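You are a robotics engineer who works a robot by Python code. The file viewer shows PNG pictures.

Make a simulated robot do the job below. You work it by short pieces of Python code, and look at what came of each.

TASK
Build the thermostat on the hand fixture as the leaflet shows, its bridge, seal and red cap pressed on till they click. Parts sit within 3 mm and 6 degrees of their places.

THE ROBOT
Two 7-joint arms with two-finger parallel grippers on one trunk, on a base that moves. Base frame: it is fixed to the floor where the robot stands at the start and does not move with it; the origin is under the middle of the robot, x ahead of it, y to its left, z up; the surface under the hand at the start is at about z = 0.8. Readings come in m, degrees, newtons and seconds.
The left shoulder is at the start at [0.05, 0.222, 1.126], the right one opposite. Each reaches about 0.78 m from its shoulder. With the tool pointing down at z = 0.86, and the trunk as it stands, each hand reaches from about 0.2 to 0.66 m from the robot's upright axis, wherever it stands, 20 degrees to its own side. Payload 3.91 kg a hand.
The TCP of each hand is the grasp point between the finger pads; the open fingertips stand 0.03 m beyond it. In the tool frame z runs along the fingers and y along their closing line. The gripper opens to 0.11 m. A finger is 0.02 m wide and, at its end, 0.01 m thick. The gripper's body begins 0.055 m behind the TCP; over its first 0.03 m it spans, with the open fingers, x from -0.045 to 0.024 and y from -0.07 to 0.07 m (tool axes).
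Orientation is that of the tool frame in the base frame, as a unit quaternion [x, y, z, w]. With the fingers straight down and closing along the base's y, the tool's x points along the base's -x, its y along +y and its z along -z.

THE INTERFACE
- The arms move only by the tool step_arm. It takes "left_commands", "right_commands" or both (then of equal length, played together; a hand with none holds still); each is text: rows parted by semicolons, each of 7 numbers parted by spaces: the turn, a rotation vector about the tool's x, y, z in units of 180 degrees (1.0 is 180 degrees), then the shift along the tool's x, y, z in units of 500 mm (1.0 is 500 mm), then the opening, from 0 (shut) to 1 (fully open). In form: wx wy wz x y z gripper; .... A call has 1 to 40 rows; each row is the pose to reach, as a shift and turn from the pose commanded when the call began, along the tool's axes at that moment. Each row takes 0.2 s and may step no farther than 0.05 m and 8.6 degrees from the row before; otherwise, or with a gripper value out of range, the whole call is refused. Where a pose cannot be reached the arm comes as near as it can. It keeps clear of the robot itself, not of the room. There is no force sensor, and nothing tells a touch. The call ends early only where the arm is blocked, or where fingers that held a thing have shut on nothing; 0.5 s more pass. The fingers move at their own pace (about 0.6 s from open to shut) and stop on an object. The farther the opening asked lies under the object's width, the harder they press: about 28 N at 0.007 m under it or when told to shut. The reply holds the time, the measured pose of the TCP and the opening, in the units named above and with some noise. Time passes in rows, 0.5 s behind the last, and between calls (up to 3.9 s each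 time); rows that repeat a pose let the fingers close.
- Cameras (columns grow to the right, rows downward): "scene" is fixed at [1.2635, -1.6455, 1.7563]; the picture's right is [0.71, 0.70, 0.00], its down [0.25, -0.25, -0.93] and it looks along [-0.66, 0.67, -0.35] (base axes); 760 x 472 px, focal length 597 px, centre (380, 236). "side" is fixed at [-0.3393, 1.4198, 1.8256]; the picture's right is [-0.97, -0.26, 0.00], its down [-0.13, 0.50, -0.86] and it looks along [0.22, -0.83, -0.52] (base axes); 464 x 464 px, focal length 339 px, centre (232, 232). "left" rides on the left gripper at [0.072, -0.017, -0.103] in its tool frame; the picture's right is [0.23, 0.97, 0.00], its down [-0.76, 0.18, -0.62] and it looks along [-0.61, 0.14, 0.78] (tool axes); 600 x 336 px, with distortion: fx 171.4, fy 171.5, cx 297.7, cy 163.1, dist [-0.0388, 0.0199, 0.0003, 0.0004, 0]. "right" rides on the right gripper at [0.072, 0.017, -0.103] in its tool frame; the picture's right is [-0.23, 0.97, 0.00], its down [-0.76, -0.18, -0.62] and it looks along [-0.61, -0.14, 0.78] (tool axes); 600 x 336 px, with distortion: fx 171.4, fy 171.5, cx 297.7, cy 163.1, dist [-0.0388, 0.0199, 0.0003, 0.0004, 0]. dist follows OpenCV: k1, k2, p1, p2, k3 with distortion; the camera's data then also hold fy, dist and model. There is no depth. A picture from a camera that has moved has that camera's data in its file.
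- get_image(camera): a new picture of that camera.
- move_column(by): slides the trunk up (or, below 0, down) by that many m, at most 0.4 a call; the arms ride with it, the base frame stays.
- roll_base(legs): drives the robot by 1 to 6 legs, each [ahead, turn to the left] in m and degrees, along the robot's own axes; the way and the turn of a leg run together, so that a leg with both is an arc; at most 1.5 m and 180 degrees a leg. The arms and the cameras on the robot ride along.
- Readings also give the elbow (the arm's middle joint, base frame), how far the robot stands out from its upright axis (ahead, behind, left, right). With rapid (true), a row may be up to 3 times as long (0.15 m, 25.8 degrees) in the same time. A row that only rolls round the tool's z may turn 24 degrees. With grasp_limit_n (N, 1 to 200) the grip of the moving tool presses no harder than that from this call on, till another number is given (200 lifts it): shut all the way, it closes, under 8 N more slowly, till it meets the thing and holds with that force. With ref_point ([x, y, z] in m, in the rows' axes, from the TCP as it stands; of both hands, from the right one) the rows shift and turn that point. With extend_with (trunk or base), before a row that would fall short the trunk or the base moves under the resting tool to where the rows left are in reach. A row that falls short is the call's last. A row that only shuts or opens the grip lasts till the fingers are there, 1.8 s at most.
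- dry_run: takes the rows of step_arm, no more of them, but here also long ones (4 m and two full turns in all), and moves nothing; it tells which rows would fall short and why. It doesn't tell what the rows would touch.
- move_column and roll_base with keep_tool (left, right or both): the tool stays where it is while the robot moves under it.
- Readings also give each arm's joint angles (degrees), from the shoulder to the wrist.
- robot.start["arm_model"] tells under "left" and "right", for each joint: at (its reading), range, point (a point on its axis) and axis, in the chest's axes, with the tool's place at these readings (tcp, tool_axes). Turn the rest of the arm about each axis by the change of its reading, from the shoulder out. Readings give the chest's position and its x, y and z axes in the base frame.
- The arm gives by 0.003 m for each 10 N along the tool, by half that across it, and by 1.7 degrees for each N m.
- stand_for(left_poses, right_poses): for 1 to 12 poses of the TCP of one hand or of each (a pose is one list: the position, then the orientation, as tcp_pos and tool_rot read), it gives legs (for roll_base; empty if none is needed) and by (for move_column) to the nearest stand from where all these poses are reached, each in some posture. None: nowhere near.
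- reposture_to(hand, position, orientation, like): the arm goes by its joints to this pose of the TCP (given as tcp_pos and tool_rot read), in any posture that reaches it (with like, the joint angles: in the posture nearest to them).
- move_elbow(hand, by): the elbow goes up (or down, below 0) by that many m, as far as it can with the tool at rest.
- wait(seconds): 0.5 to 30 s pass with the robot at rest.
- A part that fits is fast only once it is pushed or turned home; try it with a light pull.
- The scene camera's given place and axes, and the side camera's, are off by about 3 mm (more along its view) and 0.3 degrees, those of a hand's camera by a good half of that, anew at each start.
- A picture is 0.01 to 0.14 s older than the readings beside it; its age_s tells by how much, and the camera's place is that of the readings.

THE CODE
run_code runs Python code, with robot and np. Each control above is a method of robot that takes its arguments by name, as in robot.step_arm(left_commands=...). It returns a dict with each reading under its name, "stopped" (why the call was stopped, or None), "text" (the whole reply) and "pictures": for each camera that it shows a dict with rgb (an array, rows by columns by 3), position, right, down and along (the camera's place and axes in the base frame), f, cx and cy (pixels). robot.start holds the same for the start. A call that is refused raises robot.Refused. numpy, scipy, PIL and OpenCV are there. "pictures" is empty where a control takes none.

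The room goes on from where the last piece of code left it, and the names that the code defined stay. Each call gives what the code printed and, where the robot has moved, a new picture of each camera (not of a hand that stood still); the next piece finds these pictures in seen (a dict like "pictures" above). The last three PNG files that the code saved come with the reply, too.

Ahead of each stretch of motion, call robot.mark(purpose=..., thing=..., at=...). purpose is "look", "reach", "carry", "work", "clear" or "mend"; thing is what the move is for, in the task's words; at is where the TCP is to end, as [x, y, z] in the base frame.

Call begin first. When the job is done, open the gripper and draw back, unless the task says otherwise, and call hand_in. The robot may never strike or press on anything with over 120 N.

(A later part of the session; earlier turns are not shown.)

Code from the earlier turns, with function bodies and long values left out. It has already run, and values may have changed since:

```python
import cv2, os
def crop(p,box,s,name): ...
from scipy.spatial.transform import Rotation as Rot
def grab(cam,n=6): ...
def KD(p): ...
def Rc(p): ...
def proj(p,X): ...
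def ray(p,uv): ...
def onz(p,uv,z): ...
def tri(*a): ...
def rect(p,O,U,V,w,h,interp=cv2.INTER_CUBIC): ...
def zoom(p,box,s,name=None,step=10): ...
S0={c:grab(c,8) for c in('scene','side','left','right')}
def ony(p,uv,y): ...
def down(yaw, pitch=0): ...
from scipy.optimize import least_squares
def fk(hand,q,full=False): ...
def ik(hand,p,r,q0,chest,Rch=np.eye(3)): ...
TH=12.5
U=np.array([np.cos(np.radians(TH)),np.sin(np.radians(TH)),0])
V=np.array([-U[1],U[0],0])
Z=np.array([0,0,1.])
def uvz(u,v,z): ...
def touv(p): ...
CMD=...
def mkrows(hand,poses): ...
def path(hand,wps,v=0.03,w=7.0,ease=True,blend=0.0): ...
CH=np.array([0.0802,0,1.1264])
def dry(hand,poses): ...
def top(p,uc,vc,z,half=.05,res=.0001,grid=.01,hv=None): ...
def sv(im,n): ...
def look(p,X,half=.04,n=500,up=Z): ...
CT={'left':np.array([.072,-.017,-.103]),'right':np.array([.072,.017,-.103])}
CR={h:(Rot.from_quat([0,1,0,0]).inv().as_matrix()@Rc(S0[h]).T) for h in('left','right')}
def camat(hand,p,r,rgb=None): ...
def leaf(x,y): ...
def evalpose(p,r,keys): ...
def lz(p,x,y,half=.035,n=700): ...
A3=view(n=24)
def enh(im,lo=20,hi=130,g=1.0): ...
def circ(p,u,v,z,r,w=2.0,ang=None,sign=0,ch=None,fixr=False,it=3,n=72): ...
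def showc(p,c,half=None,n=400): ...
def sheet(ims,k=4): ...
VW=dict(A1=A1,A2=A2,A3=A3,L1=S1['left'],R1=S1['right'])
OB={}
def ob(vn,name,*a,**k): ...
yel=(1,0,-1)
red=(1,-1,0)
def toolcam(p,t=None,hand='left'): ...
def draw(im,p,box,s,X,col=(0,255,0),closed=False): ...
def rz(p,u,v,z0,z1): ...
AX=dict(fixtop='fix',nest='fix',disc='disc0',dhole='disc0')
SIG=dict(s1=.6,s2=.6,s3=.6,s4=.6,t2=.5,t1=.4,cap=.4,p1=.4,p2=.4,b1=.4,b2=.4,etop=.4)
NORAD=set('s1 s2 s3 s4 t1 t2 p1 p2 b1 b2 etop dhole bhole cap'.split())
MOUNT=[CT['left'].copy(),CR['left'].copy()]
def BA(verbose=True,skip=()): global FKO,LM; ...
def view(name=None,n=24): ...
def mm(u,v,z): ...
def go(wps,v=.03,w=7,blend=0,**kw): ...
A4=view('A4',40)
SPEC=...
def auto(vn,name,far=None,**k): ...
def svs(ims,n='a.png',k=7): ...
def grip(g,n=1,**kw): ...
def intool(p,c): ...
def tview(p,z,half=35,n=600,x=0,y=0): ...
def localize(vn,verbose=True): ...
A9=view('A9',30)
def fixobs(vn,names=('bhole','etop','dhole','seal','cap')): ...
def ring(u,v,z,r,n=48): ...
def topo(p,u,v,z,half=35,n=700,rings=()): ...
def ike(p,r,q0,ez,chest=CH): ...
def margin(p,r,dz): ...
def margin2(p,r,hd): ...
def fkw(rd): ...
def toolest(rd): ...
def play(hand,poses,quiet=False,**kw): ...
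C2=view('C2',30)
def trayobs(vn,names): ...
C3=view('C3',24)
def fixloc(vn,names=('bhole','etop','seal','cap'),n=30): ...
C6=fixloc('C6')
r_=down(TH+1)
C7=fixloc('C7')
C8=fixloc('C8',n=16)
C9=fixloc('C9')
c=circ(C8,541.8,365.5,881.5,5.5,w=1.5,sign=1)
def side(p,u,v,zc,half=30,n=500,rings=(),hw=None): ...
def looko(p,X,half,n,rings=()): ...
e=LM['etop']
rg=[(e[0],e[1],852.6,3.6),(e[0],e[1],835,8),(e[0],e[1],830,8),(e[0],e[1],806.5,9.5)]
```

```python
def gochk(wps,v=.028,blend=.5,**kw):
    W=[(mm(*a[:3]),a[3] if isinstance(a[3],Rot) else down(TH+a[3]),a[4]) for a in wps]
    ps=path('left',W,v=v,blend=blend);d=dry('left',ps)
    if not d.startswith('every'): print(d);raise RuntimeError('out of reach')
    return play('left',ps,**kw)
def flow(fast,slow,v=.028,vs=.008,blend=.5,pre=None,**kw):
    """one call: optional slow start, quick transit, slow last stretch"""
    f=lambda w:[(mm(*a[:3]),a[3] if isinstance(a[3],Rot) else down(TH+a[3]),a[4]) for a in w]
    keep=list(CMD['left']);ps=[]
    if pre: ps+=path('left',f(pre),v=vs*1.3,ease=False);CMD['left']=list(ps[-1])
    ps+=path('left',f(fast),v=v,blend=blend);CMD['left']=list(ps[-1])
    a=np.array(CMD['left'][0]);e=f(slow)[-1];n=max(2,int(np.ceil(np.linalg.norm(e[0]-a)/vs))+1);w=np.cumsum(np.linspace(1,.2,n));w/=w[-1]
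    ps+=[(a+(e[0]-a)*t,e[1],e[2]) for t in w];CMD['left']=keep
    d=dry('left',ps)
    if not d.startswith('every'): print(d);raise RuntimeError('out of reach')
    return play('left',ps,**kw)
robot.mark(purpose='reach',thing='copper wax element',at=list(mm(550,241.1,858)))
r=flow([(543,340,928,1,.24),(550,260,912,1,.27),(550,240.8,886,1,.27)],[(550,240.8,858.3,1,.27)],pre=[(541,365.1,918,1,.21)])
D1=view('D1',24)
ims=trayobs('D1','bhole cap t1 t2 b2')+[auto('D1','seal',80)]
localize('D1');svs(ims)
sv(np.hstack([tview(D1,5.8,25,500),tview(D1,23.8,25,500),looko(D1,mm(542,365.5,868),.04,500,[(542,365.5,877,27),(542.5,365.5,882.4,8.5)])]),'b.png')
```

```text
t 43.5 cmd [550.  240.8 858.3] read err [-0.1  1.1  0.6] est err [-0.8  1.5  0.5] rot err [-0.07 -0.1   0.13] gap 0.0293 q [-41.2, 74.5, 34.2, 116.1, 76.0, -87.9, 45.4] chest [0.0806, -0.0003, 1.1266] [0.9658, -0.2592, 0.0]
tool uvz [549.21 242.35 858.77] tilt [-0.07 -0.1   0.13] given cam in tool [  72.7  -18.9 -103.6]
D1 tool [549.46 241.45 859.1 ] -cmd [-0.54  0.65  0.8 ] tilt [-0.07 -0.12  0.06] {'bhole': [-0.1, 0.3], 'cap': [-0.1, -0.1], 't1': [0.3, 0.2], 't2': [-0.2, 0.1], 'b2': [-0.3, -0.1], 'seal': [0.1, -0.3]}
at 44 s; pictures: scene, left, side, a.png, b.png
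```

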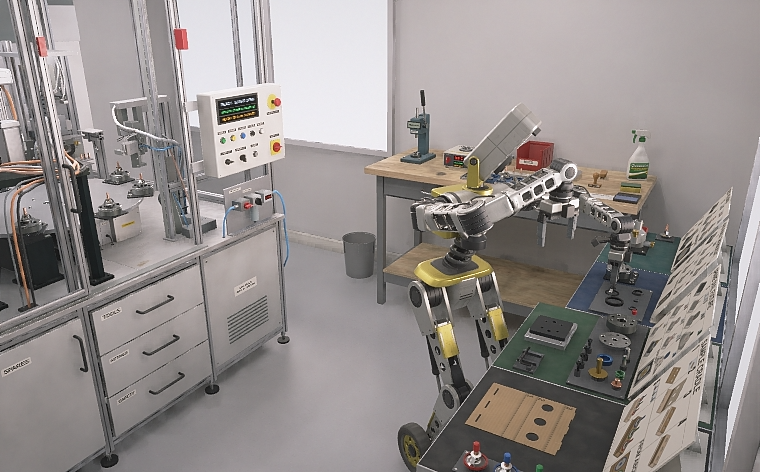

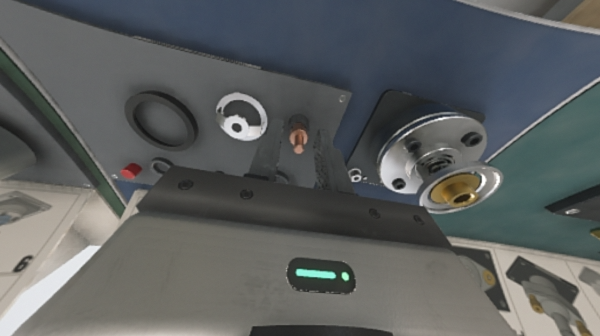

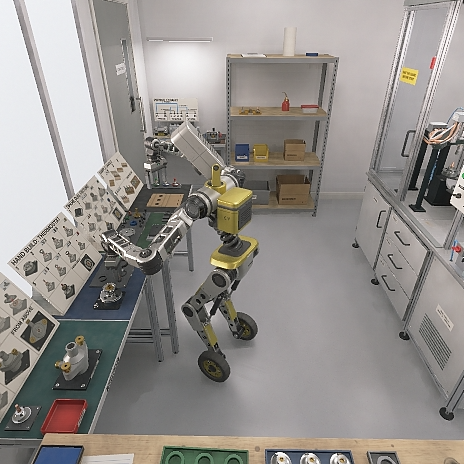

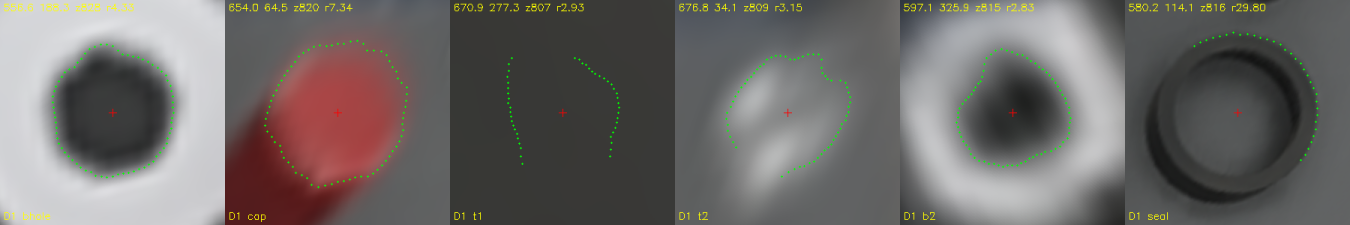

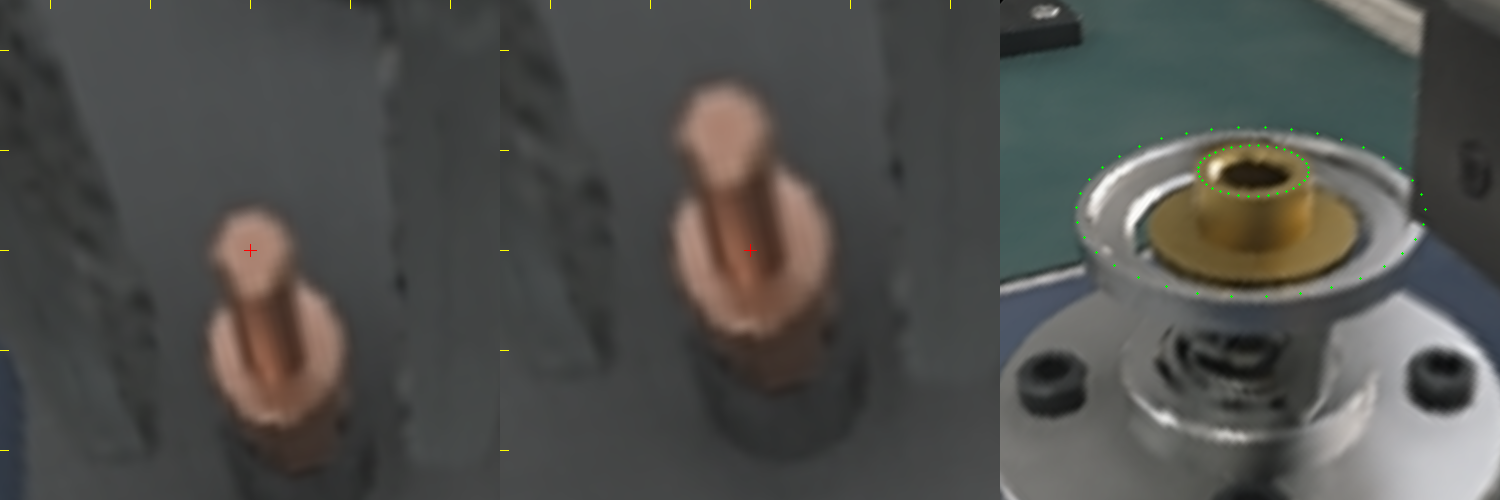

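```python
import inspect,time
def BA(verbose=True,only=None):
    obs={k:c for k,c in OB.items() if only is None or k[0] in only}
    vs=sorted({k[0] for k in obs});ns=sorted({k[1] for k in obs});ax=sorted({AX.get(n,n) for n in ns})
    first={n:(LM[n] if n in LM else [[c[k] for k in 'uvzr'] for k,c in obs.items() if k[1]==n][0]) for n in ns}
    x0=np.r_[np.zeros(12),np.zeros(6*len(vs)),np.ravel([[first[n][:2] for n in ns if AX.get(n,n)==a][0] for a in ax]),np.ravel([first[n][2:] for n in ns]),np.zeros(6)]
    i1=12+6*len(vs);i2=i1+2*len(ax);i3=len(x0)-6
    fks={v:fkw(VW[v]['read']) for v in vs if v[0]!='R'}
    tip0=proj(camat('left',np.zeros(3),Rot.identity()),[0,0,.03])+[.6,-.2]
    for (v,n),c in obs.items(): c.setdefault('rh',c['r']/(VW[v]['position'][2]*1000-c['z']))
    per={v:[n for (w,n) in obs if w==v] for v in vs}
    PX={v:np.array([obs[v,n]['px'] for n in per[v]]) for v in vs};RH={v:np.array([obs[v,n]['rh'] for n in per[v]]) for v in vs}
    SG={v:np.array([SIG.get(n,.25)*(1.5 if v[0] in'RL' else 1) for n in per[v]]) for v in vs};SR={v:np.array([5 if(n in NORAD or v[0] in'RL' or obs[v,n].get('fixr')) else .35 for n in per[v]]) for v in vs}
    def unpack(x):
        mt=CT['left']+x[:3]/1000;mr=Rot.from_rotvec(np.radians(x[3:6])).as_matrix()@CR['left']
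        cams={};res=[x[:3]/1.0,x[3:6]/.25,x[6:12]/1.0,x[i3:i3+3]/1.,x[i3+3:]/.1];tools={};E={}
        c0=dict(S0['left'],position=mt,right=mr[:,0],down=mr[:,1],along=mr[:,2]);res.append((proj(c0,[0,0,.03])-tip0)/.6)
        lm={n:np.r_[x[i1+2*ax.index(AX.get(n,n)):][:2],x[i2+2*j:i2+2*j+2]] for j,n in enumerate(ns)}
        for i,v in enumerate(vs):
            d=x[12+6*i:18+6*i];p=VW[v];dd=d+(x[i3:] if v[0]>='C' and v[0] not in 'LR' else 0);dR=Rot.from_rotvec(np.radians(dd[3:]))
            if v[0]=='R':
                pos=p['pos0']+d[:3]/1000;M=dR.as_matrix()@p['R0'].T;res+=[d[:3]/1.7,d[3:]/.2]
            else:
                fp,fr=fks[v];tp=fp+CH+(x[6:9]+fr.apply(x[9:12])+dd[:3])/1000;tr=dR*fr;tools[v]=(tp,tr)
                res+=[d[:3]/.5,d[3:]/.08,(tp-p['read']['left_tcp_pos'])*1000/.6,np.degrees((tr*Rot.from_quat(p['read']['left_tool_rot']).inv()).as_rotvec())/.09]
                pos=tp+tr.apply(mt);M=tr.as_matrix()@mr
            cams[v]=dict(p,position=pos,right=M[:,0],down=M[:,1],along=M[:,2])
            l=np.array([lm[n] for n in per[v]]);e=proj(cams[v],(l[:,:1]*U+l[:,1:2]*V+l[:,2:3]*Z)/1000)-PX[v];E[v]=e
            res+=[(e/SG[v][:,None]).ravel(),(l[:,3]-RH[v]*(pos[2]*1000-l[:,2]))/SR[v]]
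        res.append((x[i2:i3]-x0[i2:i3])/5)
        return cams,lm,np.concatenate(res),tools,mt,mr,E
    s=least_squares(lambda x:unpack(x)[2],x0,loss='soft_l1',f_scale=1.5,max_nfev=8)
    cams,lm,res,tools,mt,mr,E=unpack(s.x)
    MOUNT[:]=[mt,mr]
    for v in vs:
        for k in('position','right','down','along'): VW[v][k]=cams[v][k]
        if v in tools: VW[v]['tool']=tools[v]
    global FKO;LM.update(lm);FKO=s.x[6:12].copy();FKO[:3]+=s.x[i3:i3+3]
    print('cost',round(s.cost,1),len(s.fun),'mount',s.x[:6].round(2),'fk',s.x[6:12].round(2),s.x[i3:].round(2))
    for n in(verbose if isinstance(verbose,(list,tuple)) else []): print(n,lm[n].round(2),{v:E[v][per[v].index(n)].round(1).tolist() for v in vs if n in per[v]})
OB.pop(('D1','t1'))
LM['fl2']=np.array([542,365.5,877,27.1]);SPEC['fl2']=dict(sign=-1,w=1.5)
LM['dh2']=np.array([542.6,365.5,882.4,5.7]);SPEC['dh2']=dict(sign=1,w=1.5);NORAD.add('dh2')
LM['di2']=np.array([542.6,365.5,873.4,16.6]);SPEC['di2']=dict(sign=-1,w=1.5,ch=yel)
ims=[auto('D1','s1'),auto('D1','s3'),auto('D1','s4'),auto('D1','fixtop',ang=[(-20,50),(130,190)]),auto('D1','fl2',ang=[(25,140)],fixr=True),auto('A8','fl2',ang=[(-60,60)],fixr=True),auto('D1','dh2'),auto('C9','dh2'),auto('D1','di2',ang=[(130,400)])]
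svs(ims,k=5)
t=time.time()
KEY='A1 A2 A3 A4 A6 A8 A9 B3 C2 C3 C5 C9 D1 L1 R1'.split()
BA('fixtop nest fl2 dh2 di2 etop bhole cap seal'.split(),only=KEY);print(time.time()-t)
print(touv(D1['tool'][0])*1000)
sv(np.hstack([look(D1,mm(542,365.5,868),.035,700),topo(D1,542,365.5,873.4,35,700)]),'b.png')
```

```text
cost 199.2 675 mount [ 0.32 -0.17 -0.71  0.1  -0.09 -0.09] fk [-0.28  0.2   0.25  0.32 -0.04 -0.33] [ 0.33 -0.37  0.23 -0.05 -0.1  -0.06]
fixtop [541.84 365.93 837.62  45.19] {'A1': [0.2, 0.0], 'A3': [-0.4, -0.1], 'A4': [-0.8, -0.0], 'A6': [0.2, 0.0], 'A8': [0.2, 0.1], 'B3': [-0.2, 0.0], 'C5': [-0.2, 0.2], 'C9': [-0.1, 0.8], 'D1': [-0.2, -0.1]}
nest [541.84 365.93 846.53  21.46] {'A1': [-0.1, -0.0], 'A3': [-0.4, -0.3], 'A4': [-0.6, -0.0]}
fl2 [542.08 365.37 876.85  27.11] {'A8': [-0.0, -0.1], 'D1': [0.4, 0.6]}
dh2 [542.61 365.5  882.27   5.7 ] {'C9': [-0.3, -0.2], 'D1': [0.2, 0.6]}
di2 [542.57 365.45 873.3   16.59] {'D1': [0.0, 0.4]}
etop [550.05 241.21 852.61   3.61] {'A1': [-0.1, 0.3], 'A4': [-0.7, 0.4], 'A6': [0.1, -0.2], 'A8': [0.7, -0.4], 'A9': [0.6, -0.1], 'B3': [-0.2, 0.1], 'C2': [0.4, -0.0], 'C3': [-1.0, -0.1], 'C5': [0.0, -0.1], 'C9': [1.0, -0.3]}
bhole [557.28 187.13 828.24   4.39] {'A1': [0.2, 0.0], 'A3': [0.1, -0.1], 'A6': [0.0, -0.0], 'A8': [1.0, -0.0], 'A9': [-0.1, 0.1], 'B3': [0.0, 0.1], 'C2': [-0.2, 0.0], 'C3': [0.1, -0.1], 'C5': [0.4, 0.2], 'C9': [1.7, 0.3], 'D1': [-0.5, 0.1], 'R1': [0.1, 0.0]}
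cap [654.46  63.1  820.14   7.04] {'A1': [0.1, 0.0], 'A2': [0.1, 0.1], 'A3': [-0.0, -0.4], 'A4': [-0.0, 0.3], 'A6': [-0.0, -0.1], 'A8': [2.1, 0.0], 'A9': [0.2, 0.5], 'B3': [0.2, -0.1], 'C2': [0.2, -0.1], 'C3': [0.5, -0.7], 'C5': [0.5, -0.2], 'C9': [2.9, -0.3], 'D1': [0.2, -0.0]}
seal [580.11 113.04 815.69  30.07] {'A1': [-0.0, -0.1], 'A2': [0.1, -0.4], 'A3': [0.1, 0.2], 'A6': [0.2, -0.0], 'A8': [1.7, 0.3], 'B3': [0.1, -0.1], 'C5': [0.9, -0.0], 'C9': [3.2, 0.3], 'D1': [0.0, -0.3], 'R1': [-0.1, 0.0]}
1.345447063446045
[549.2697 241.5906 860.2192]
at 44 s; pictures: a.png, b.png
```

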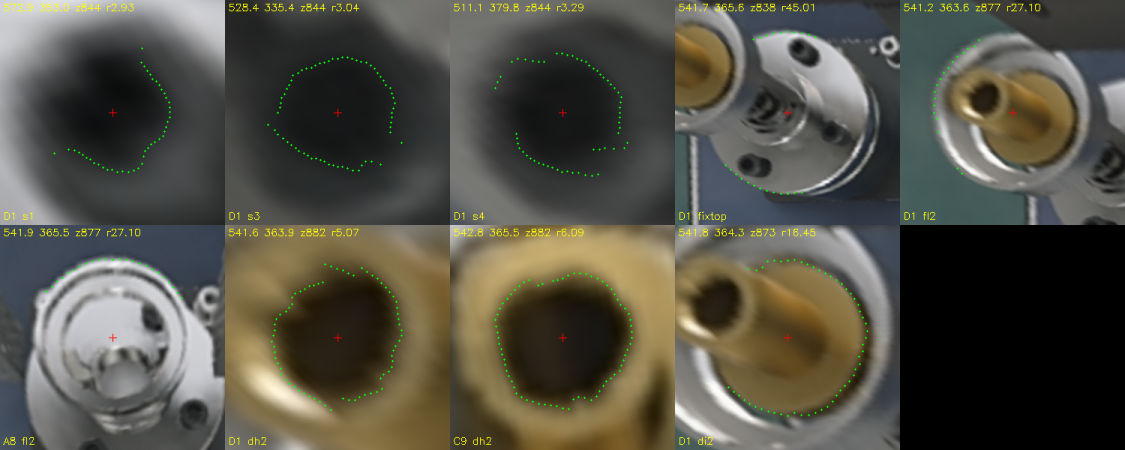

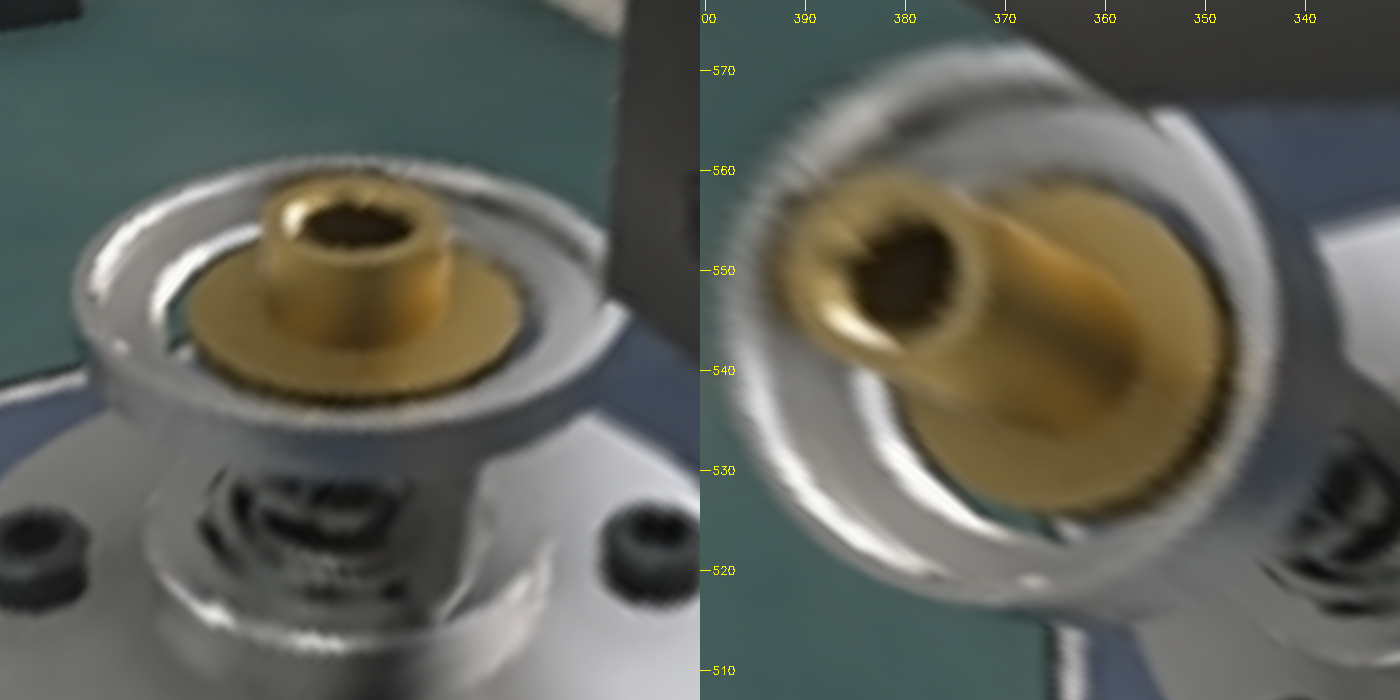

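```python
_ls=least_squares
def least_squares(f,x0,**k):
    if k.pop('max_nfev',None): x0=_ls(f,x0,x_scale='jac').x;k['x_scale']='jac'
    return _ls(f,x0,**k)
BA('fixtop nest fl2 dh2 di2 etop bhole cap seal flange disc dhole'.split(),only=KEY)
print(touv(D1['tool'][0])*1000,touv(C9['tool'][0])*1000,touv(C3['tool'][0])*1000)
```

```text
cost 64.2 675 mount [ 0.8  -0.69 -0.91  0.02 -0.24 -0.12] fk [-0.21  0.78 -0.19  0.56 -0.19  0.12] [ 0.83 -0.65 -0.08  0.01 -0.05 -0.05]
fixtop [541.85 366.1  836.95  45.14] {'A1': [0.2, 0.0], 'A3': [-0.0, -0.0], 'A4': [-0.3, -0.2], 'A6': [0.1, -0.0], 'A8': [0.0, 0.2], 'B3': [-0.1, 0.1], 'C5': [-0.0, 0.1], 'C9': [-0.1, 0.6], 'D1': [0.3, -0.1]}
nest [541.85 366.1  845.95  21.47] {'A1': [-0.2, 0.0], 'A3': [0.0, -0.2], 'A4': [0.0, -0.1]}
fl2 [542.43 365.77 875.3   27.41] {'A8': [0.0, -0.1], 'D1': [-0.0, 0.1]}
dh2 [542.86 365.77 881.     5.65] {'C9': [0.1, -0.3], 'D1': [-0.1, 0.2]}
di2 [541.85 363.84 873.26  16.38] {'D1': [0.0, 0.0]}
etop [550.12 241.24 851.95   3.63] {'A1': [-0.2, 0.4], 'A4': [-0.1, 0.3], 'A6': [0.0, -0.2], 'A8': [0.1, -0.3], 'A9': [0.5, -0.1], 'B3': [-0.2, 0.2], 'C2': [0.5, 0.1], 'C3': [-0.4, 0.0], 'C5': [-0.2, -0.2], 'C9': [-0.1, -0.4]}
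bhole [557.41 187.03 827.41   4.4 ] {'A1': [0.0, 0.0], 'A3': [0.1, -0.1], 'A6': [-0.1, -0.1], 'A8': [0.0, -0.1], 'A9': [-0.3, 0.0], 'B3': [-0.0, 0.1], 'C2': [-0.2, 0.0], 'C3': [0.3, -0.1], 'C5': [0.1, 0.0], 'C9': [0.1, 0.1], 'D1': [-0.1, 0.1], 'R1': [0.1, -0.0]}
cap [654.97  62.63 819.23   7.06] {'A1': [0.1, -0.0], 'A2': [0.1, 0.1], 'A3': [-0.3, -0.2], 'A4': [-0.2, 0.3], 'A6': [0.0, -0.2], 'A8': [0.2, 0.1], 'A9': [0.1, 0.3], 'B3': [0.1, -0.1], 'C2': [-0.0, -0.1], 'C3': [0.2, -0.4], 'C5': [-0.1, -0.1], 'C9': [-0.2, 0.0], 'D1': [-0.1, -0.0]}
seal [580.35 112.97 815.07  30.  ] {'A1': [-0.1, -0.1], 'A2': [-0.0, -0.3], 'A3': [-0.1, 0.2], 'A6': [0.1, 0.1], 'A8': [-0.3, 0.2], 'B3': [-0.0, -0.0], 'C5': [0.1, -0.1], 'C9': [0.0, 0.1], 'D1': [0.1, -0.2], 'R1': [-0.1, 0.0]}
flange [635.62 231.03 846.13  27.19] {'A1': [0.2, 0.1], 'A2': [-0.2, -0.1], 'A3': [-0.1, 0.1], 'A4': [-0.0, 0.0], 'L1': [0.3, 0.3], 'R1': [-0.2, -0.1]}
disc [642.69 120.03 818.73  16.68] {'A1': [0.1, 0.2], 'A2': [0.1, -0.1], 'A3': [0.2, 0.0], 'A4': [0.2, -0.0], 'A6': [-0.2, 0.5], 'A9': [0.0, 0.0], 'C2': [0.2, 0.1], 'C3': [0.0, -0.1], 'R1': [0.2, 0.1]}
dhole [642.69 120.03 827.81   5.52] {'A1': [-0.0, -0.2], 'A2': [0.1, 0.1], 'A3': [-0.1, -0.1], 'A4': [-0.4, -0.1], 'A6': [0.0, -0.2], 'A8': [0.1, 0.1], 'A9': [-0.0, -0.1], 'B3': [0.1, -0.2], 'C2': [0.0, 0.0], 'C3': [-0.3, 0.1], 'R1': [0.1, -0.1]}
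[549.6238 241.3868 859.0518] [541.2324 364.8441 904.4322] [642.6774 120.9095 852.9871]
at 44 s; pictures: none, as the robot has not moved
```

```python
r=grip(0,grasp_limit_n=12)
D2=view('D2',20)
ims=trayobs('D2','bhole cap t2 b2')+[auto('D2','seal',80),auto('D2','fixtop',ang=[(-20,50),(130,190)]),auto('D2','dh2')];localize('D2')
if .013<r['left_finger_gap']<.019:
    robot.mark(purpose='carry',thing='copper wax element',at=list(mm(542.4,365.8,914)))
    r=flow([(549,255,915,1,0),(544,335,950,1,0),(542.3,365.7,948,1,0)],[(542.3,365.7,937.5,1,0)],pre=[(550,240.8,876,1,0)],vs=.005)
    D3=fixloc('D3',('bhole','seal','cap'))
    sv(np.vstack([np.hstack([tview(p,7,25,500,x=10) for p in(D1,D2,D3)]),np.hstack([tview(D3,25,25,500),tview(D3,53,25,500),topo(D3,542.9,365.8,881,25,500,[(542.9,365.8,881,8.5),(542.9,365.8,881,5.6)])])]),'b.png')
```

```text
t 44.7 cmd [550.  240.8 858.3] read err [0.  1.2 0.5] est err [-0.   0.8  0.7] rot err [-0.1  -0.16  0.13] gap 0.0152 q [-41.1, 74.5, 34.2, 116.1, 76.0, -87.9, 45.4] chest [0.0807, -0.0003, 1.1266] [0.9658, -0.2592, 0.0]
tool uvz [550.   241.65 858.96] tilt [-0.1  -0.16  0.13] given cam in tool [  73.3  -18.2 -103.4]
D2 tool [549.69 241.39 859.05] -cmd [-0.31  0.59  0.75] tilt [-0.04 -0.1   0.04] {'bhole': [-0.1, 0.1], 'cap': [-0.0, 0.0], 't2': [-0.3, 0.1], 'b2': [-0.1, -0.1], 'seal': [0.1, -0.2], 'fixtop': [0.3, -0.2], 'dh2': [-0.2, 0.3]}
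t 47.7 cmd [542.3 365.7 937.5] read err [-0.9 -1.2 -0.9] est err [-0.7 -0.6 -0.9] rot err [-0.04 -0.06  0.1 ] gap 0.0152 q [-47.2, 62.4, 65.5, 107.3, 76.1, -109.0, 20.1] chest [0.0807, -0.0003, 1.1264] [0.9658, -0.2592, 0.0]
tool uvz [541.63 365.11 936.62] tilt [-0.04 -0.06  0.1 ] given cam in tool [  73.9  -16.8 -105. ]
D3 tool [541.54 365.73 936.88] -cmd [-0.76  0.03 -0.62] tilt [-0.04 -0.06  0.15] {'s3': [-0.1, 0.3], 's4': [-0.1, -0.8], 'bhole': [-0.1, 0.3], 'seal': [0.0, -0.1], 'cap': [0.0, -0.1], 'fixtop': [0.2, -0.1], 'b2': [-0.0, 0.3]}
at 48 s; pictures: scene, left, side, b.png
```

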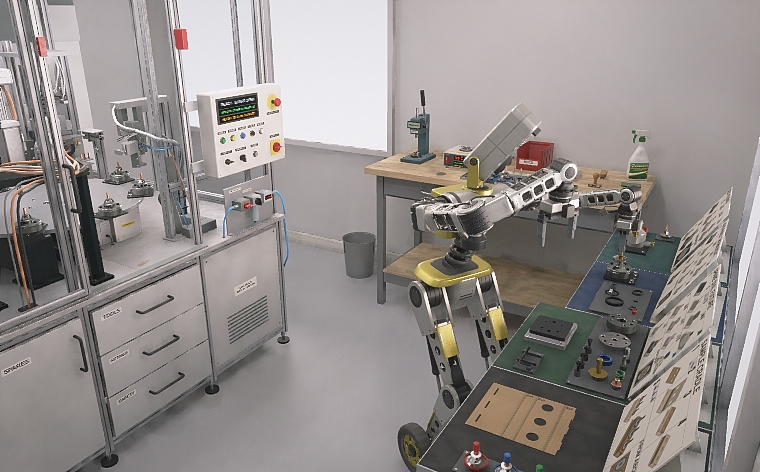

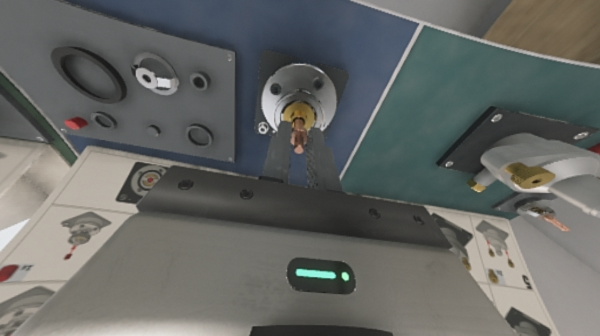

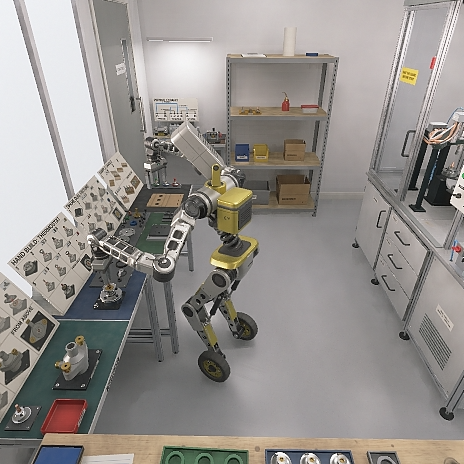

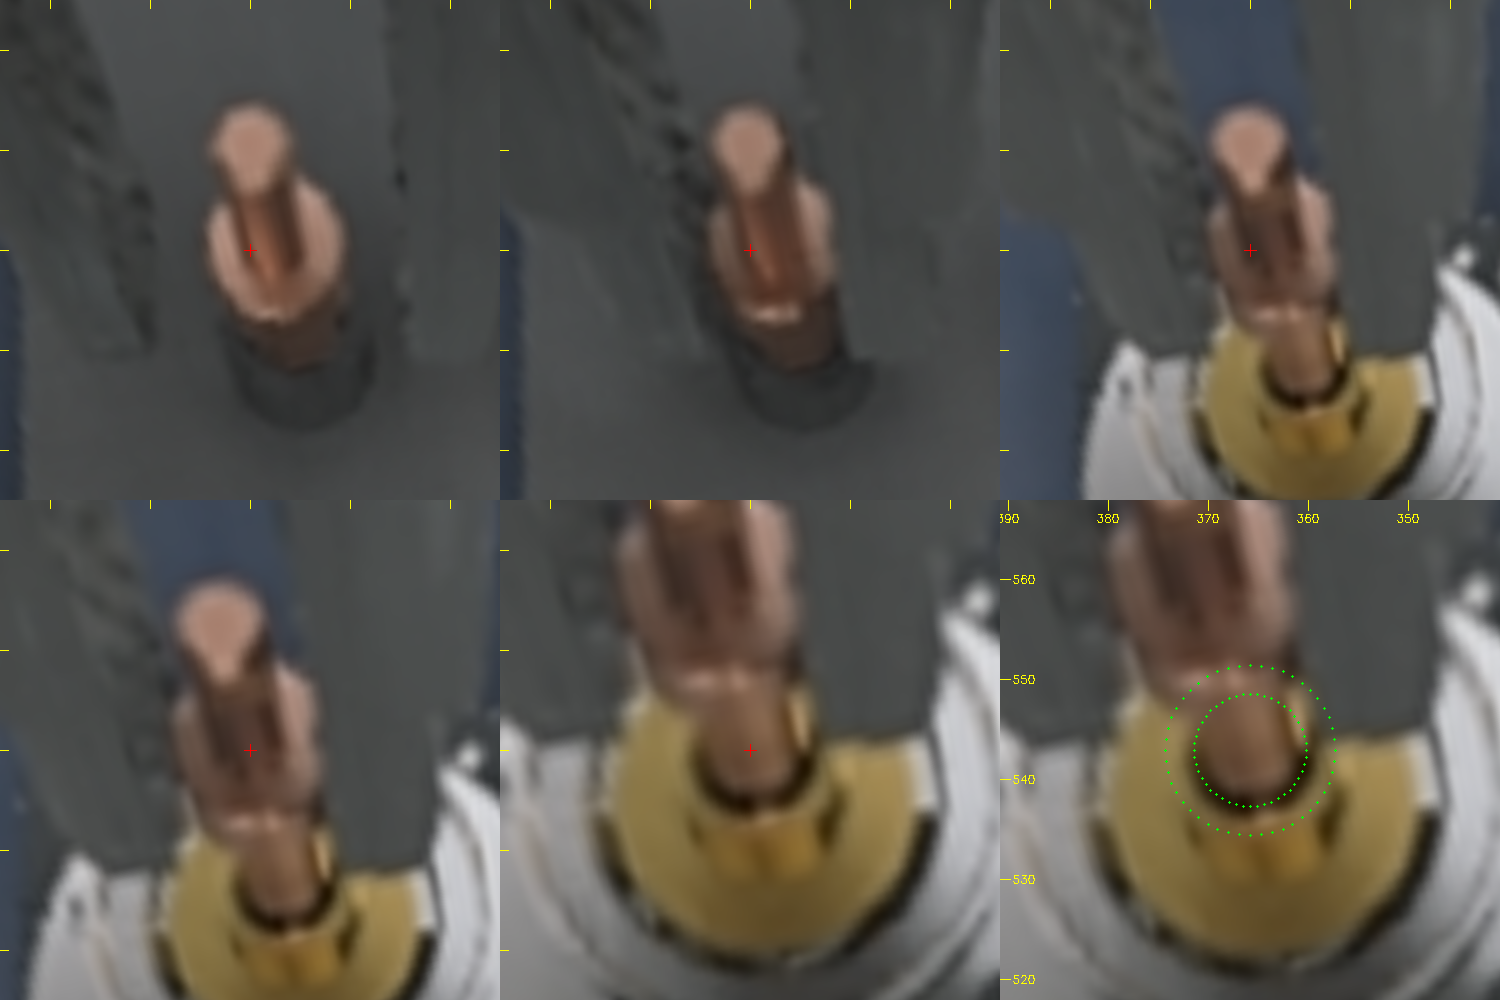

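```python
r=play('left',[(mm(542.5,365.6,z),r_,0) for z in(936.3,934.7,933,930.5,926,921.5,917.5,915.2,914.2)])
D4=fixloc('D4',('bhole','seal','cap'))
sv(np.hstack([tview(D3,7,25,500,x=10),tview(D4,7,25,500,x=10),topo(D4,542.4,365.8,875.3,35,500,[(542.4,365.8,875.3,27.2),(542.9,365.8,872.2,16.6)])]),'b.png')
```

```text
t 49.6 cmd [542.5 365.6 914.2] read err [0.6 0.7 0.7] est err [0.6 0.6 0.1] rot err [-0.07 -0.07  0.09] gap 0.0152 q [-47.4, 61.3, 62.0, 106.8, 74.4, -105.3, 19.5] chest [0.0806, -0.0004, 1.1264] [0.9658, -0.2592, 0.0]
tool uvz [543.08 366.19 914.31] tilt [-0.07 -0.07  0.09] given cam in tool [  74.4  -18.9 -104.9]
D4 tool [543.04 366.13 914.48] -cmd [0.54 0.53 0.28] tilt [-0.05 -0.06 -0.  ] {'s3': [0.0, -0.2], 's4': [0.1, -0.2], 'bhole': [0.1, -0.1], 'seal': [-0.1, -0.0], 'cap': [0.2, -0.1], 'fixtop': [-0.0, 0.2], 'b2': [-0.2, 0.0]}
at 50 s; pictures: scene, left, side, b.png
```

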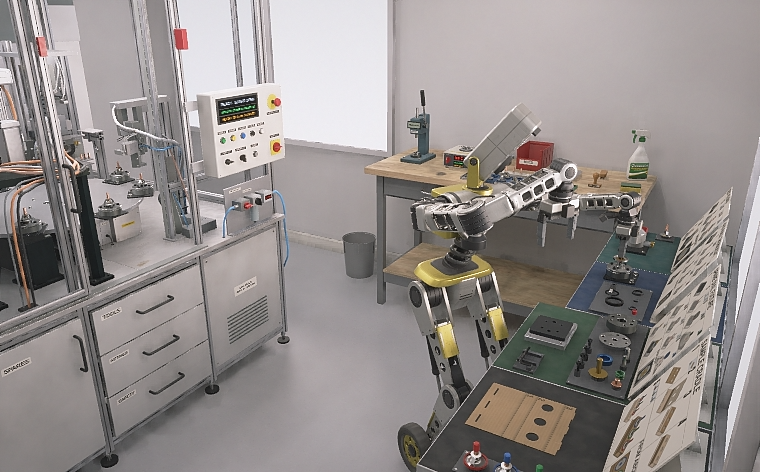

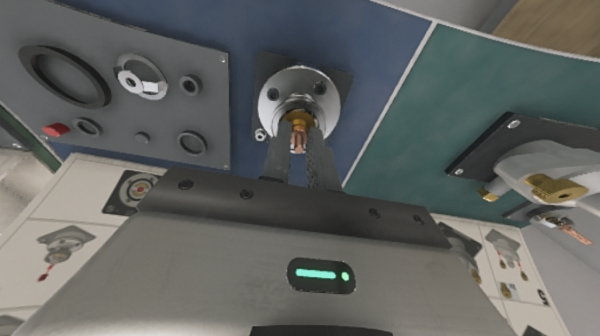

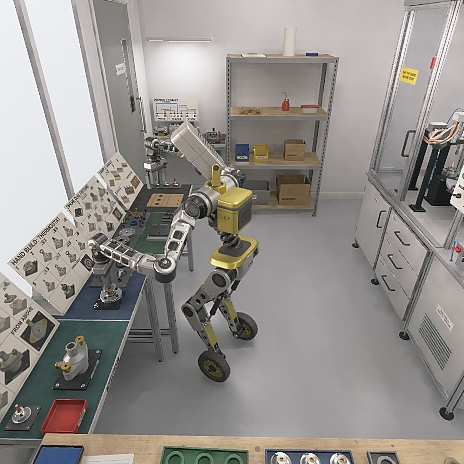

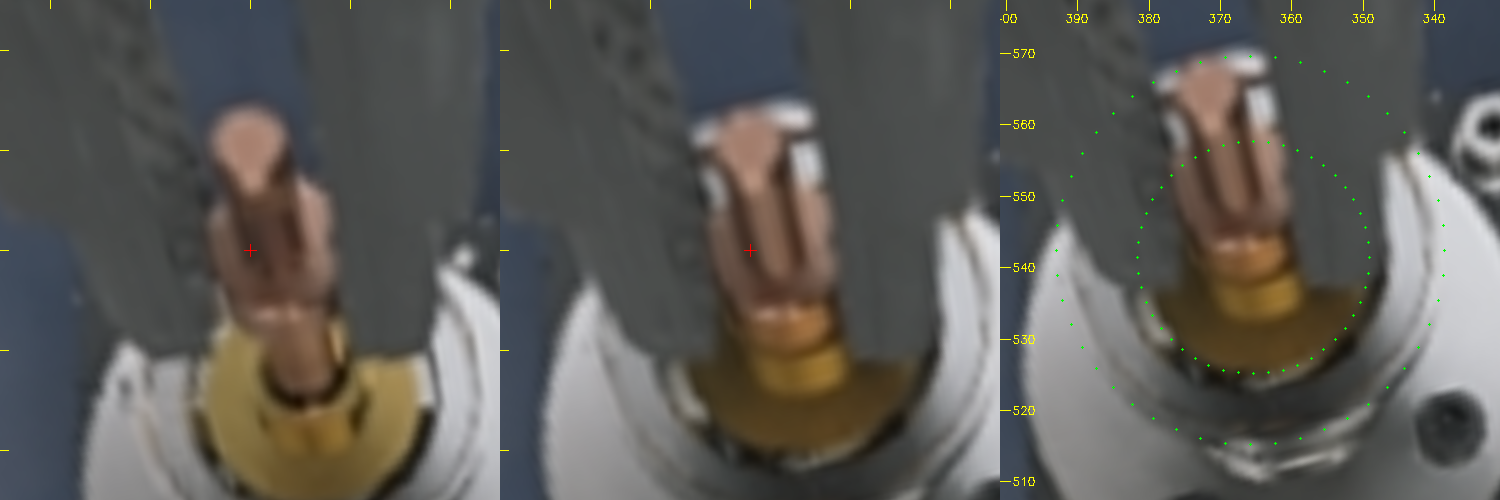

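```python
robot.mark(purpose='clear',thing='copper wax element',at=list(mm(542.5,365.6,945)))
r=grip(.27)
D5=fixloc('D5',('bhole','seal','cap'))
LM['pin']=np.array([543.2,366,907,3.7]);SPEC['pin']=dict(sign=-1,ch=red,w=1.3);NORAD.add('pin');SIG['pin']=.3
a=auto('D5','pin',110)
b=LM['bhole'];print(b)
rg=[(b[0],b[1],827.4,11),(b[0],b[1],823.4,11),(b[0],b[1],808.3,23.3),(b[0],b[1],805.8,23.3)]
sv(np.vstack([np.hstack([looko(p,mm(b[0],b[1],816),.028,500,rg) for p in(D5,C3,D1)]),np.hstack([enh(looko(D5,mm(b[0],b[1],816),.028,500),30,200),topo(C3,b[0],b[1],827.4,28,500),topo(D5,543.2,366,907,20,500,[(543.2,366,907,4),(543.2,366,889,8)])])]),'a.png')
print({k:OB['D5','pin'][k] for k in 'uvr'})
```

```text
t 50.2 cmd [542.5 365.6 914.2] read err [0.5 0.8 0.7] est err [0.5 0.8 0.4] rot err [-0.01 -0.08  0.11] gap 0.03 q [-47.4, 61.3, 62.1, 106.8, 74.4, -105.4, 19.5] chest [0.0807, -0.0003, 1.1263] [0.9658, -0.2592, 0.0]
tool uvz [542.99 366.36 914.63] tilt [-0.01 -0.08  0.11] given cam in tool [  74.4  -18.8 -104.5]
D5 tool [542.88 366.16 914.4 ] -cmd [0.38 0.56 0.2 ] tilt [ 0.   -0.07  0.  ] {'s3': [0.0, -0.3], 's4': [0.2, -0.1], 'bhole': [0.1, -0.1], 'seal': [0.0, -0.0], 'cap': [-0.1, 0.0], 'fixtop': [0.0, 0.3], 'b2': [-1.0, -0.4]}
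[557.409  187.0318 827.4087   4.4014]
{'u': np.float64(543.7416162730345), 'v': np.float64(365.88027619392955), 'r': np.float64(3.4824227091062268)}
at 50 s; pictures: scene, left, side, a.png
```

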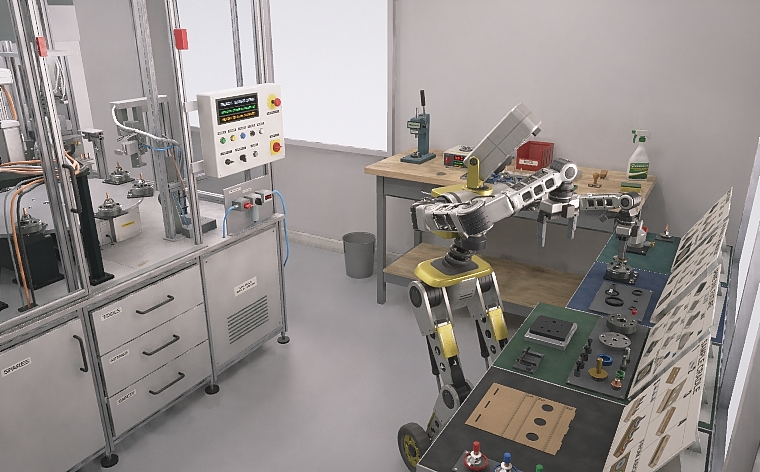

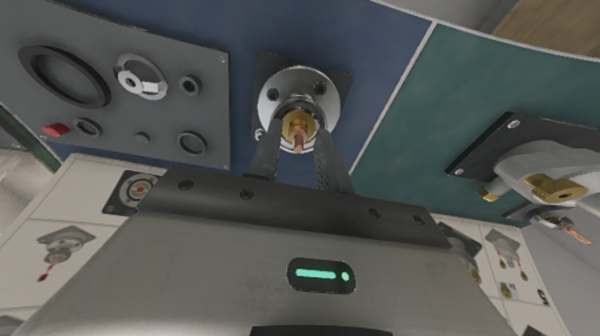

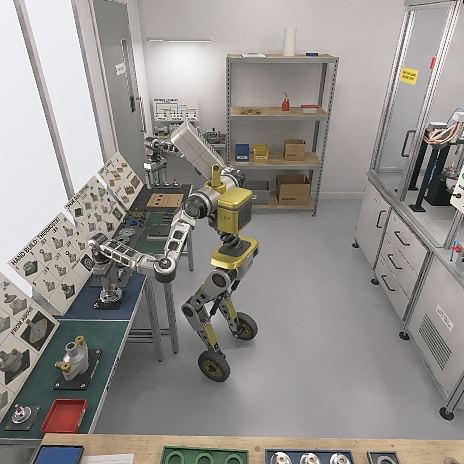

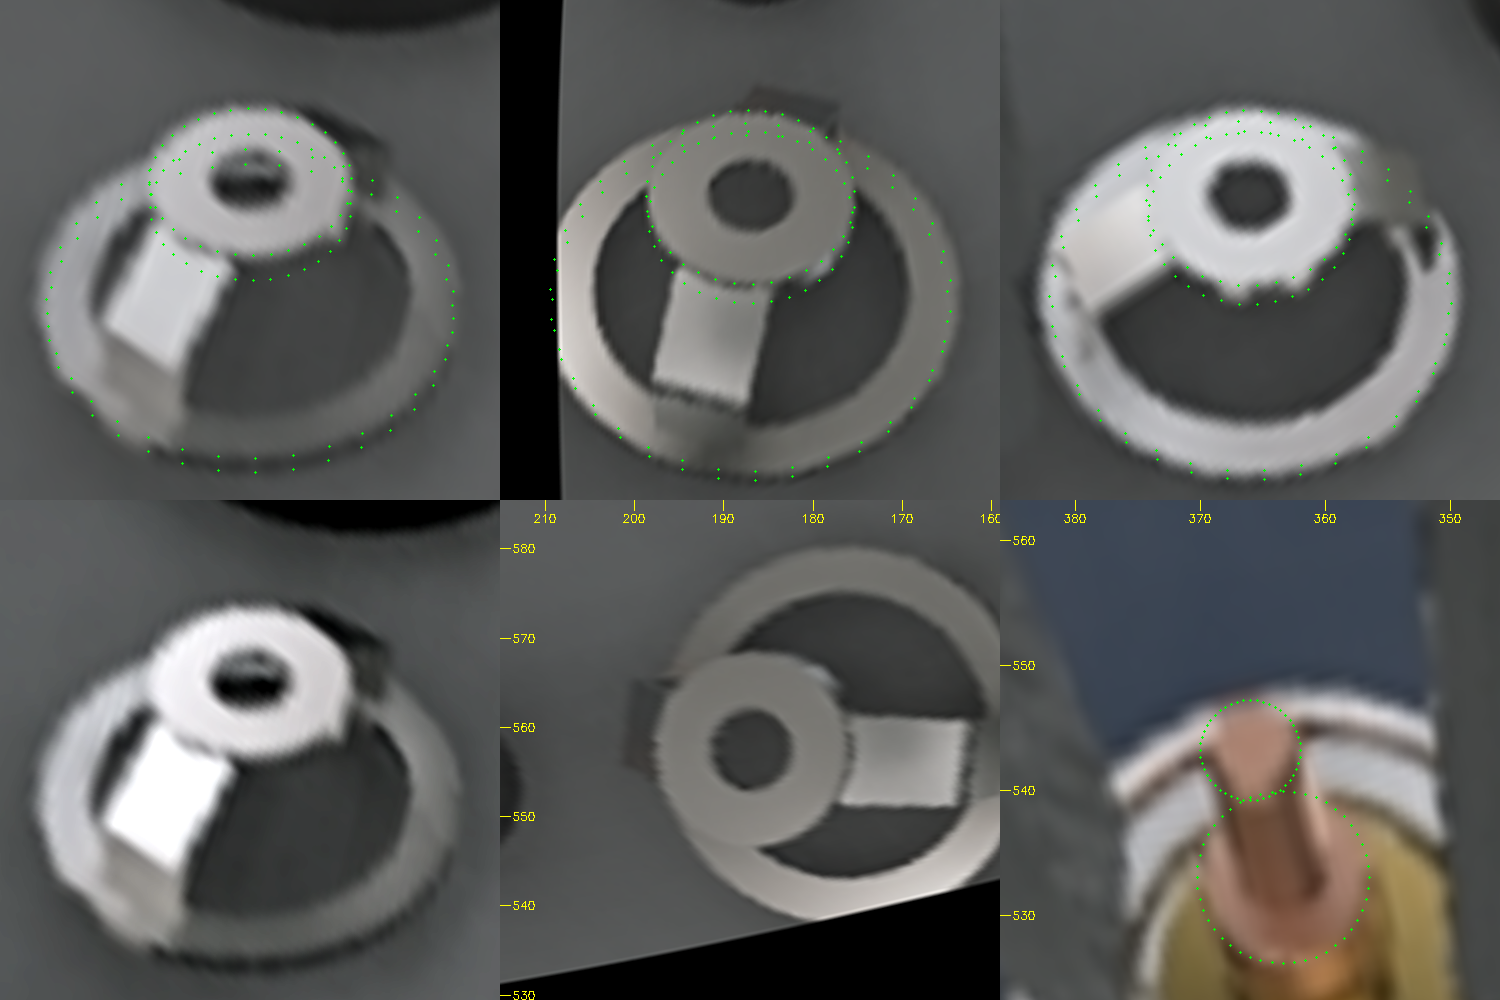

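```python
robot.mark(purpose='reach',thing='bridge',at=list(mm(557.4,187,852)))
r=flow([(544,340,950,15,.29),(556,215,915,80,.31),(557.4,186.6,872,86.5,.31)],[(557.4,186.6,851.8,86.5,.31)],pre=[(542.5,365.6,944,1,.27)],vs=.009)
E1=view('E1',24)
ims=[auto('E1','bhole'),auto('E1','t1')]
localize('E1');svs(ims)
sv(np.hstack([tview(E1,24.5,30,600),tview(E1,43.5,30,600)]),'b.png')
```

```text
t 54.8 cmd [557.4 186.6 851.8] read err [-0.7 -0.4  0.7] est err [-0.   0.1  0.5] rot err [ 0.06 -0.22 -0.19] gap 0.0331 q [-45.4, 93.4, 26.8, 116.3, 83.5, -72.2, 143.2] chest [0.0806, -0.0002, 1.1262] [0.9658, -0.2592, 0.0001]
tool uvz [557.39 186.68 852.27] tilt [ 0.06 -0.22 -0.19] given cam in tool [  72.6  -15.3 -104.1]
E1 tool [556.86 186.37 852.67] -cmd [-0.54 -0.23  0.87] tilt [ 0.08 -0.24 -0.18] {'bhole': [0.1, -0.1], 't1': [-0.1, 0.3]}
at 55 s; pictures: scene, left, side, a.png, b.png
```

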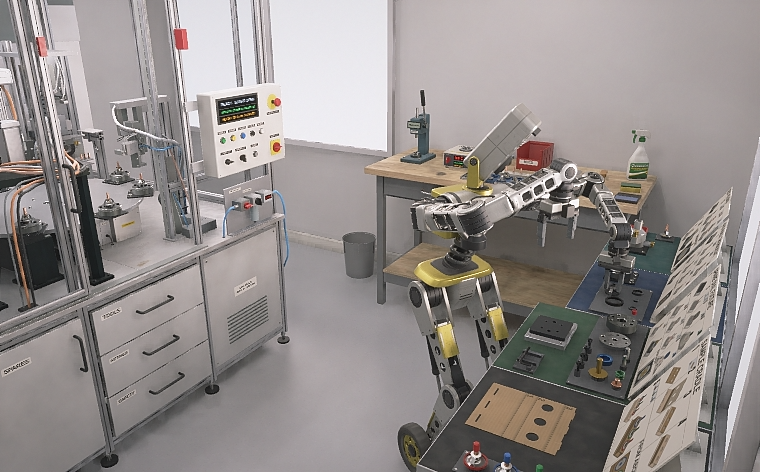

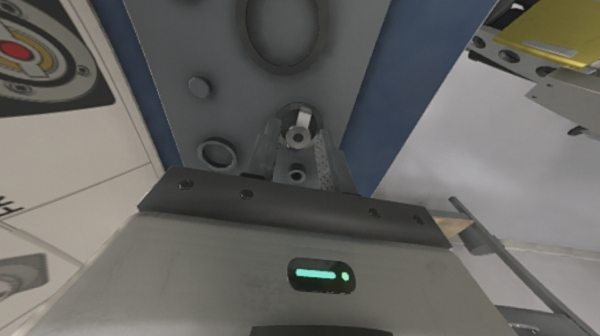

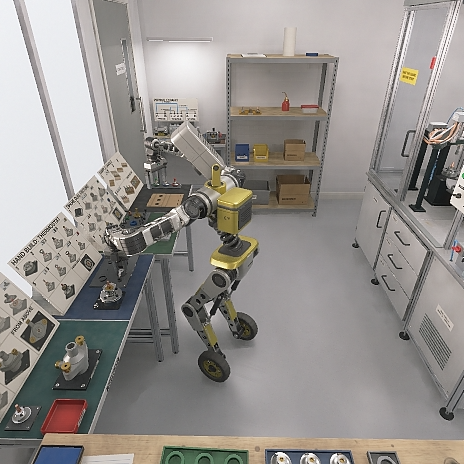

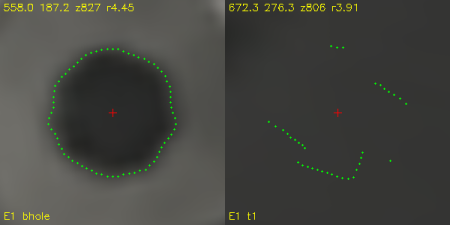

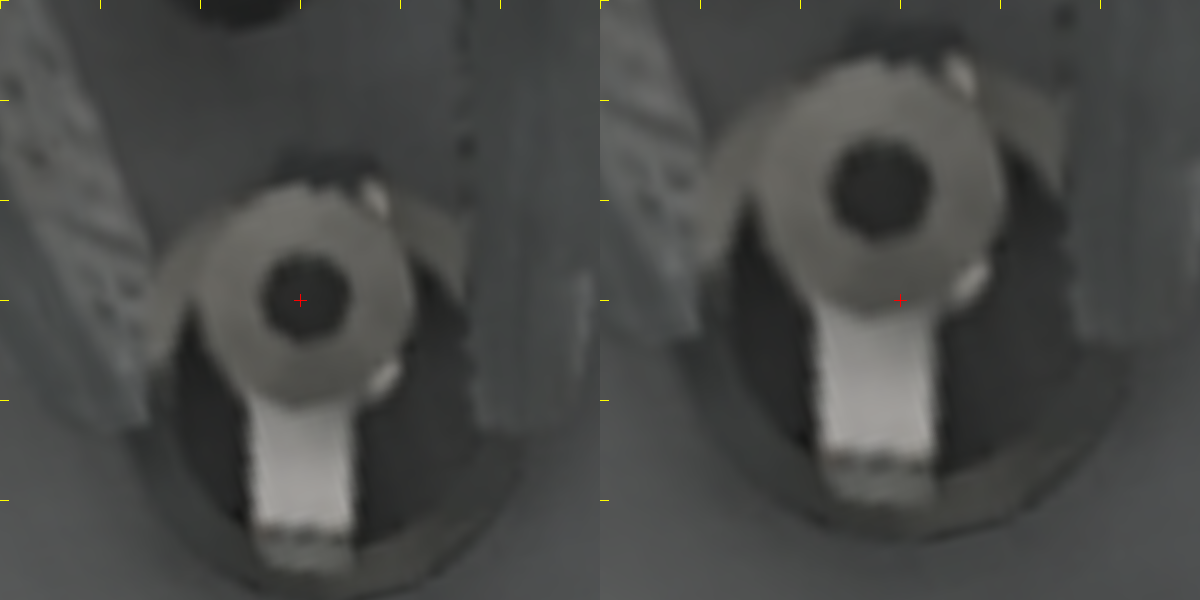

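```python
OB.pop(('E1','t1'))
r=grip(0,grasp_limit_n=25)
E2=view('E2',30)
sv(np.hstack([enh(tview(E1,25.3,30,600),30,180),enh(tview(E2,25.3,30,600),30,180)]),'b.png')
sv(np.hstack([lz(E2,1026/1400,860/980,.04,600),enh(tview(E2,35,30,600),30,180)]),'a.png')
sv(np.hstack([topo(p,557.4,187,817.5,28,500) for p in(A3,A9,C2)]),'c.png')
```

```text
t 55.6 cmd [557.4 186.6 851.8] read err [-0.6 -0.5  0.6] est err [0.  0.  0.4] rot err [-0.   -0.21 -0.19] gap 0.02 q [-45.4, 93.4, 26.8, 116.3, 83.5, -72.2, 143.2] chest [0.0807, -0.0003, 1.1261] [0.9658, -0.2592, 0.0]
tool uvz [557.42 186.63 852.24] tilt [-0.   -0.21 -0.19] given cam in tool [  72.7  -15.4 -103.9]
at 56 s; pictures: scene, left, side, b.png, a.png, c.png
```

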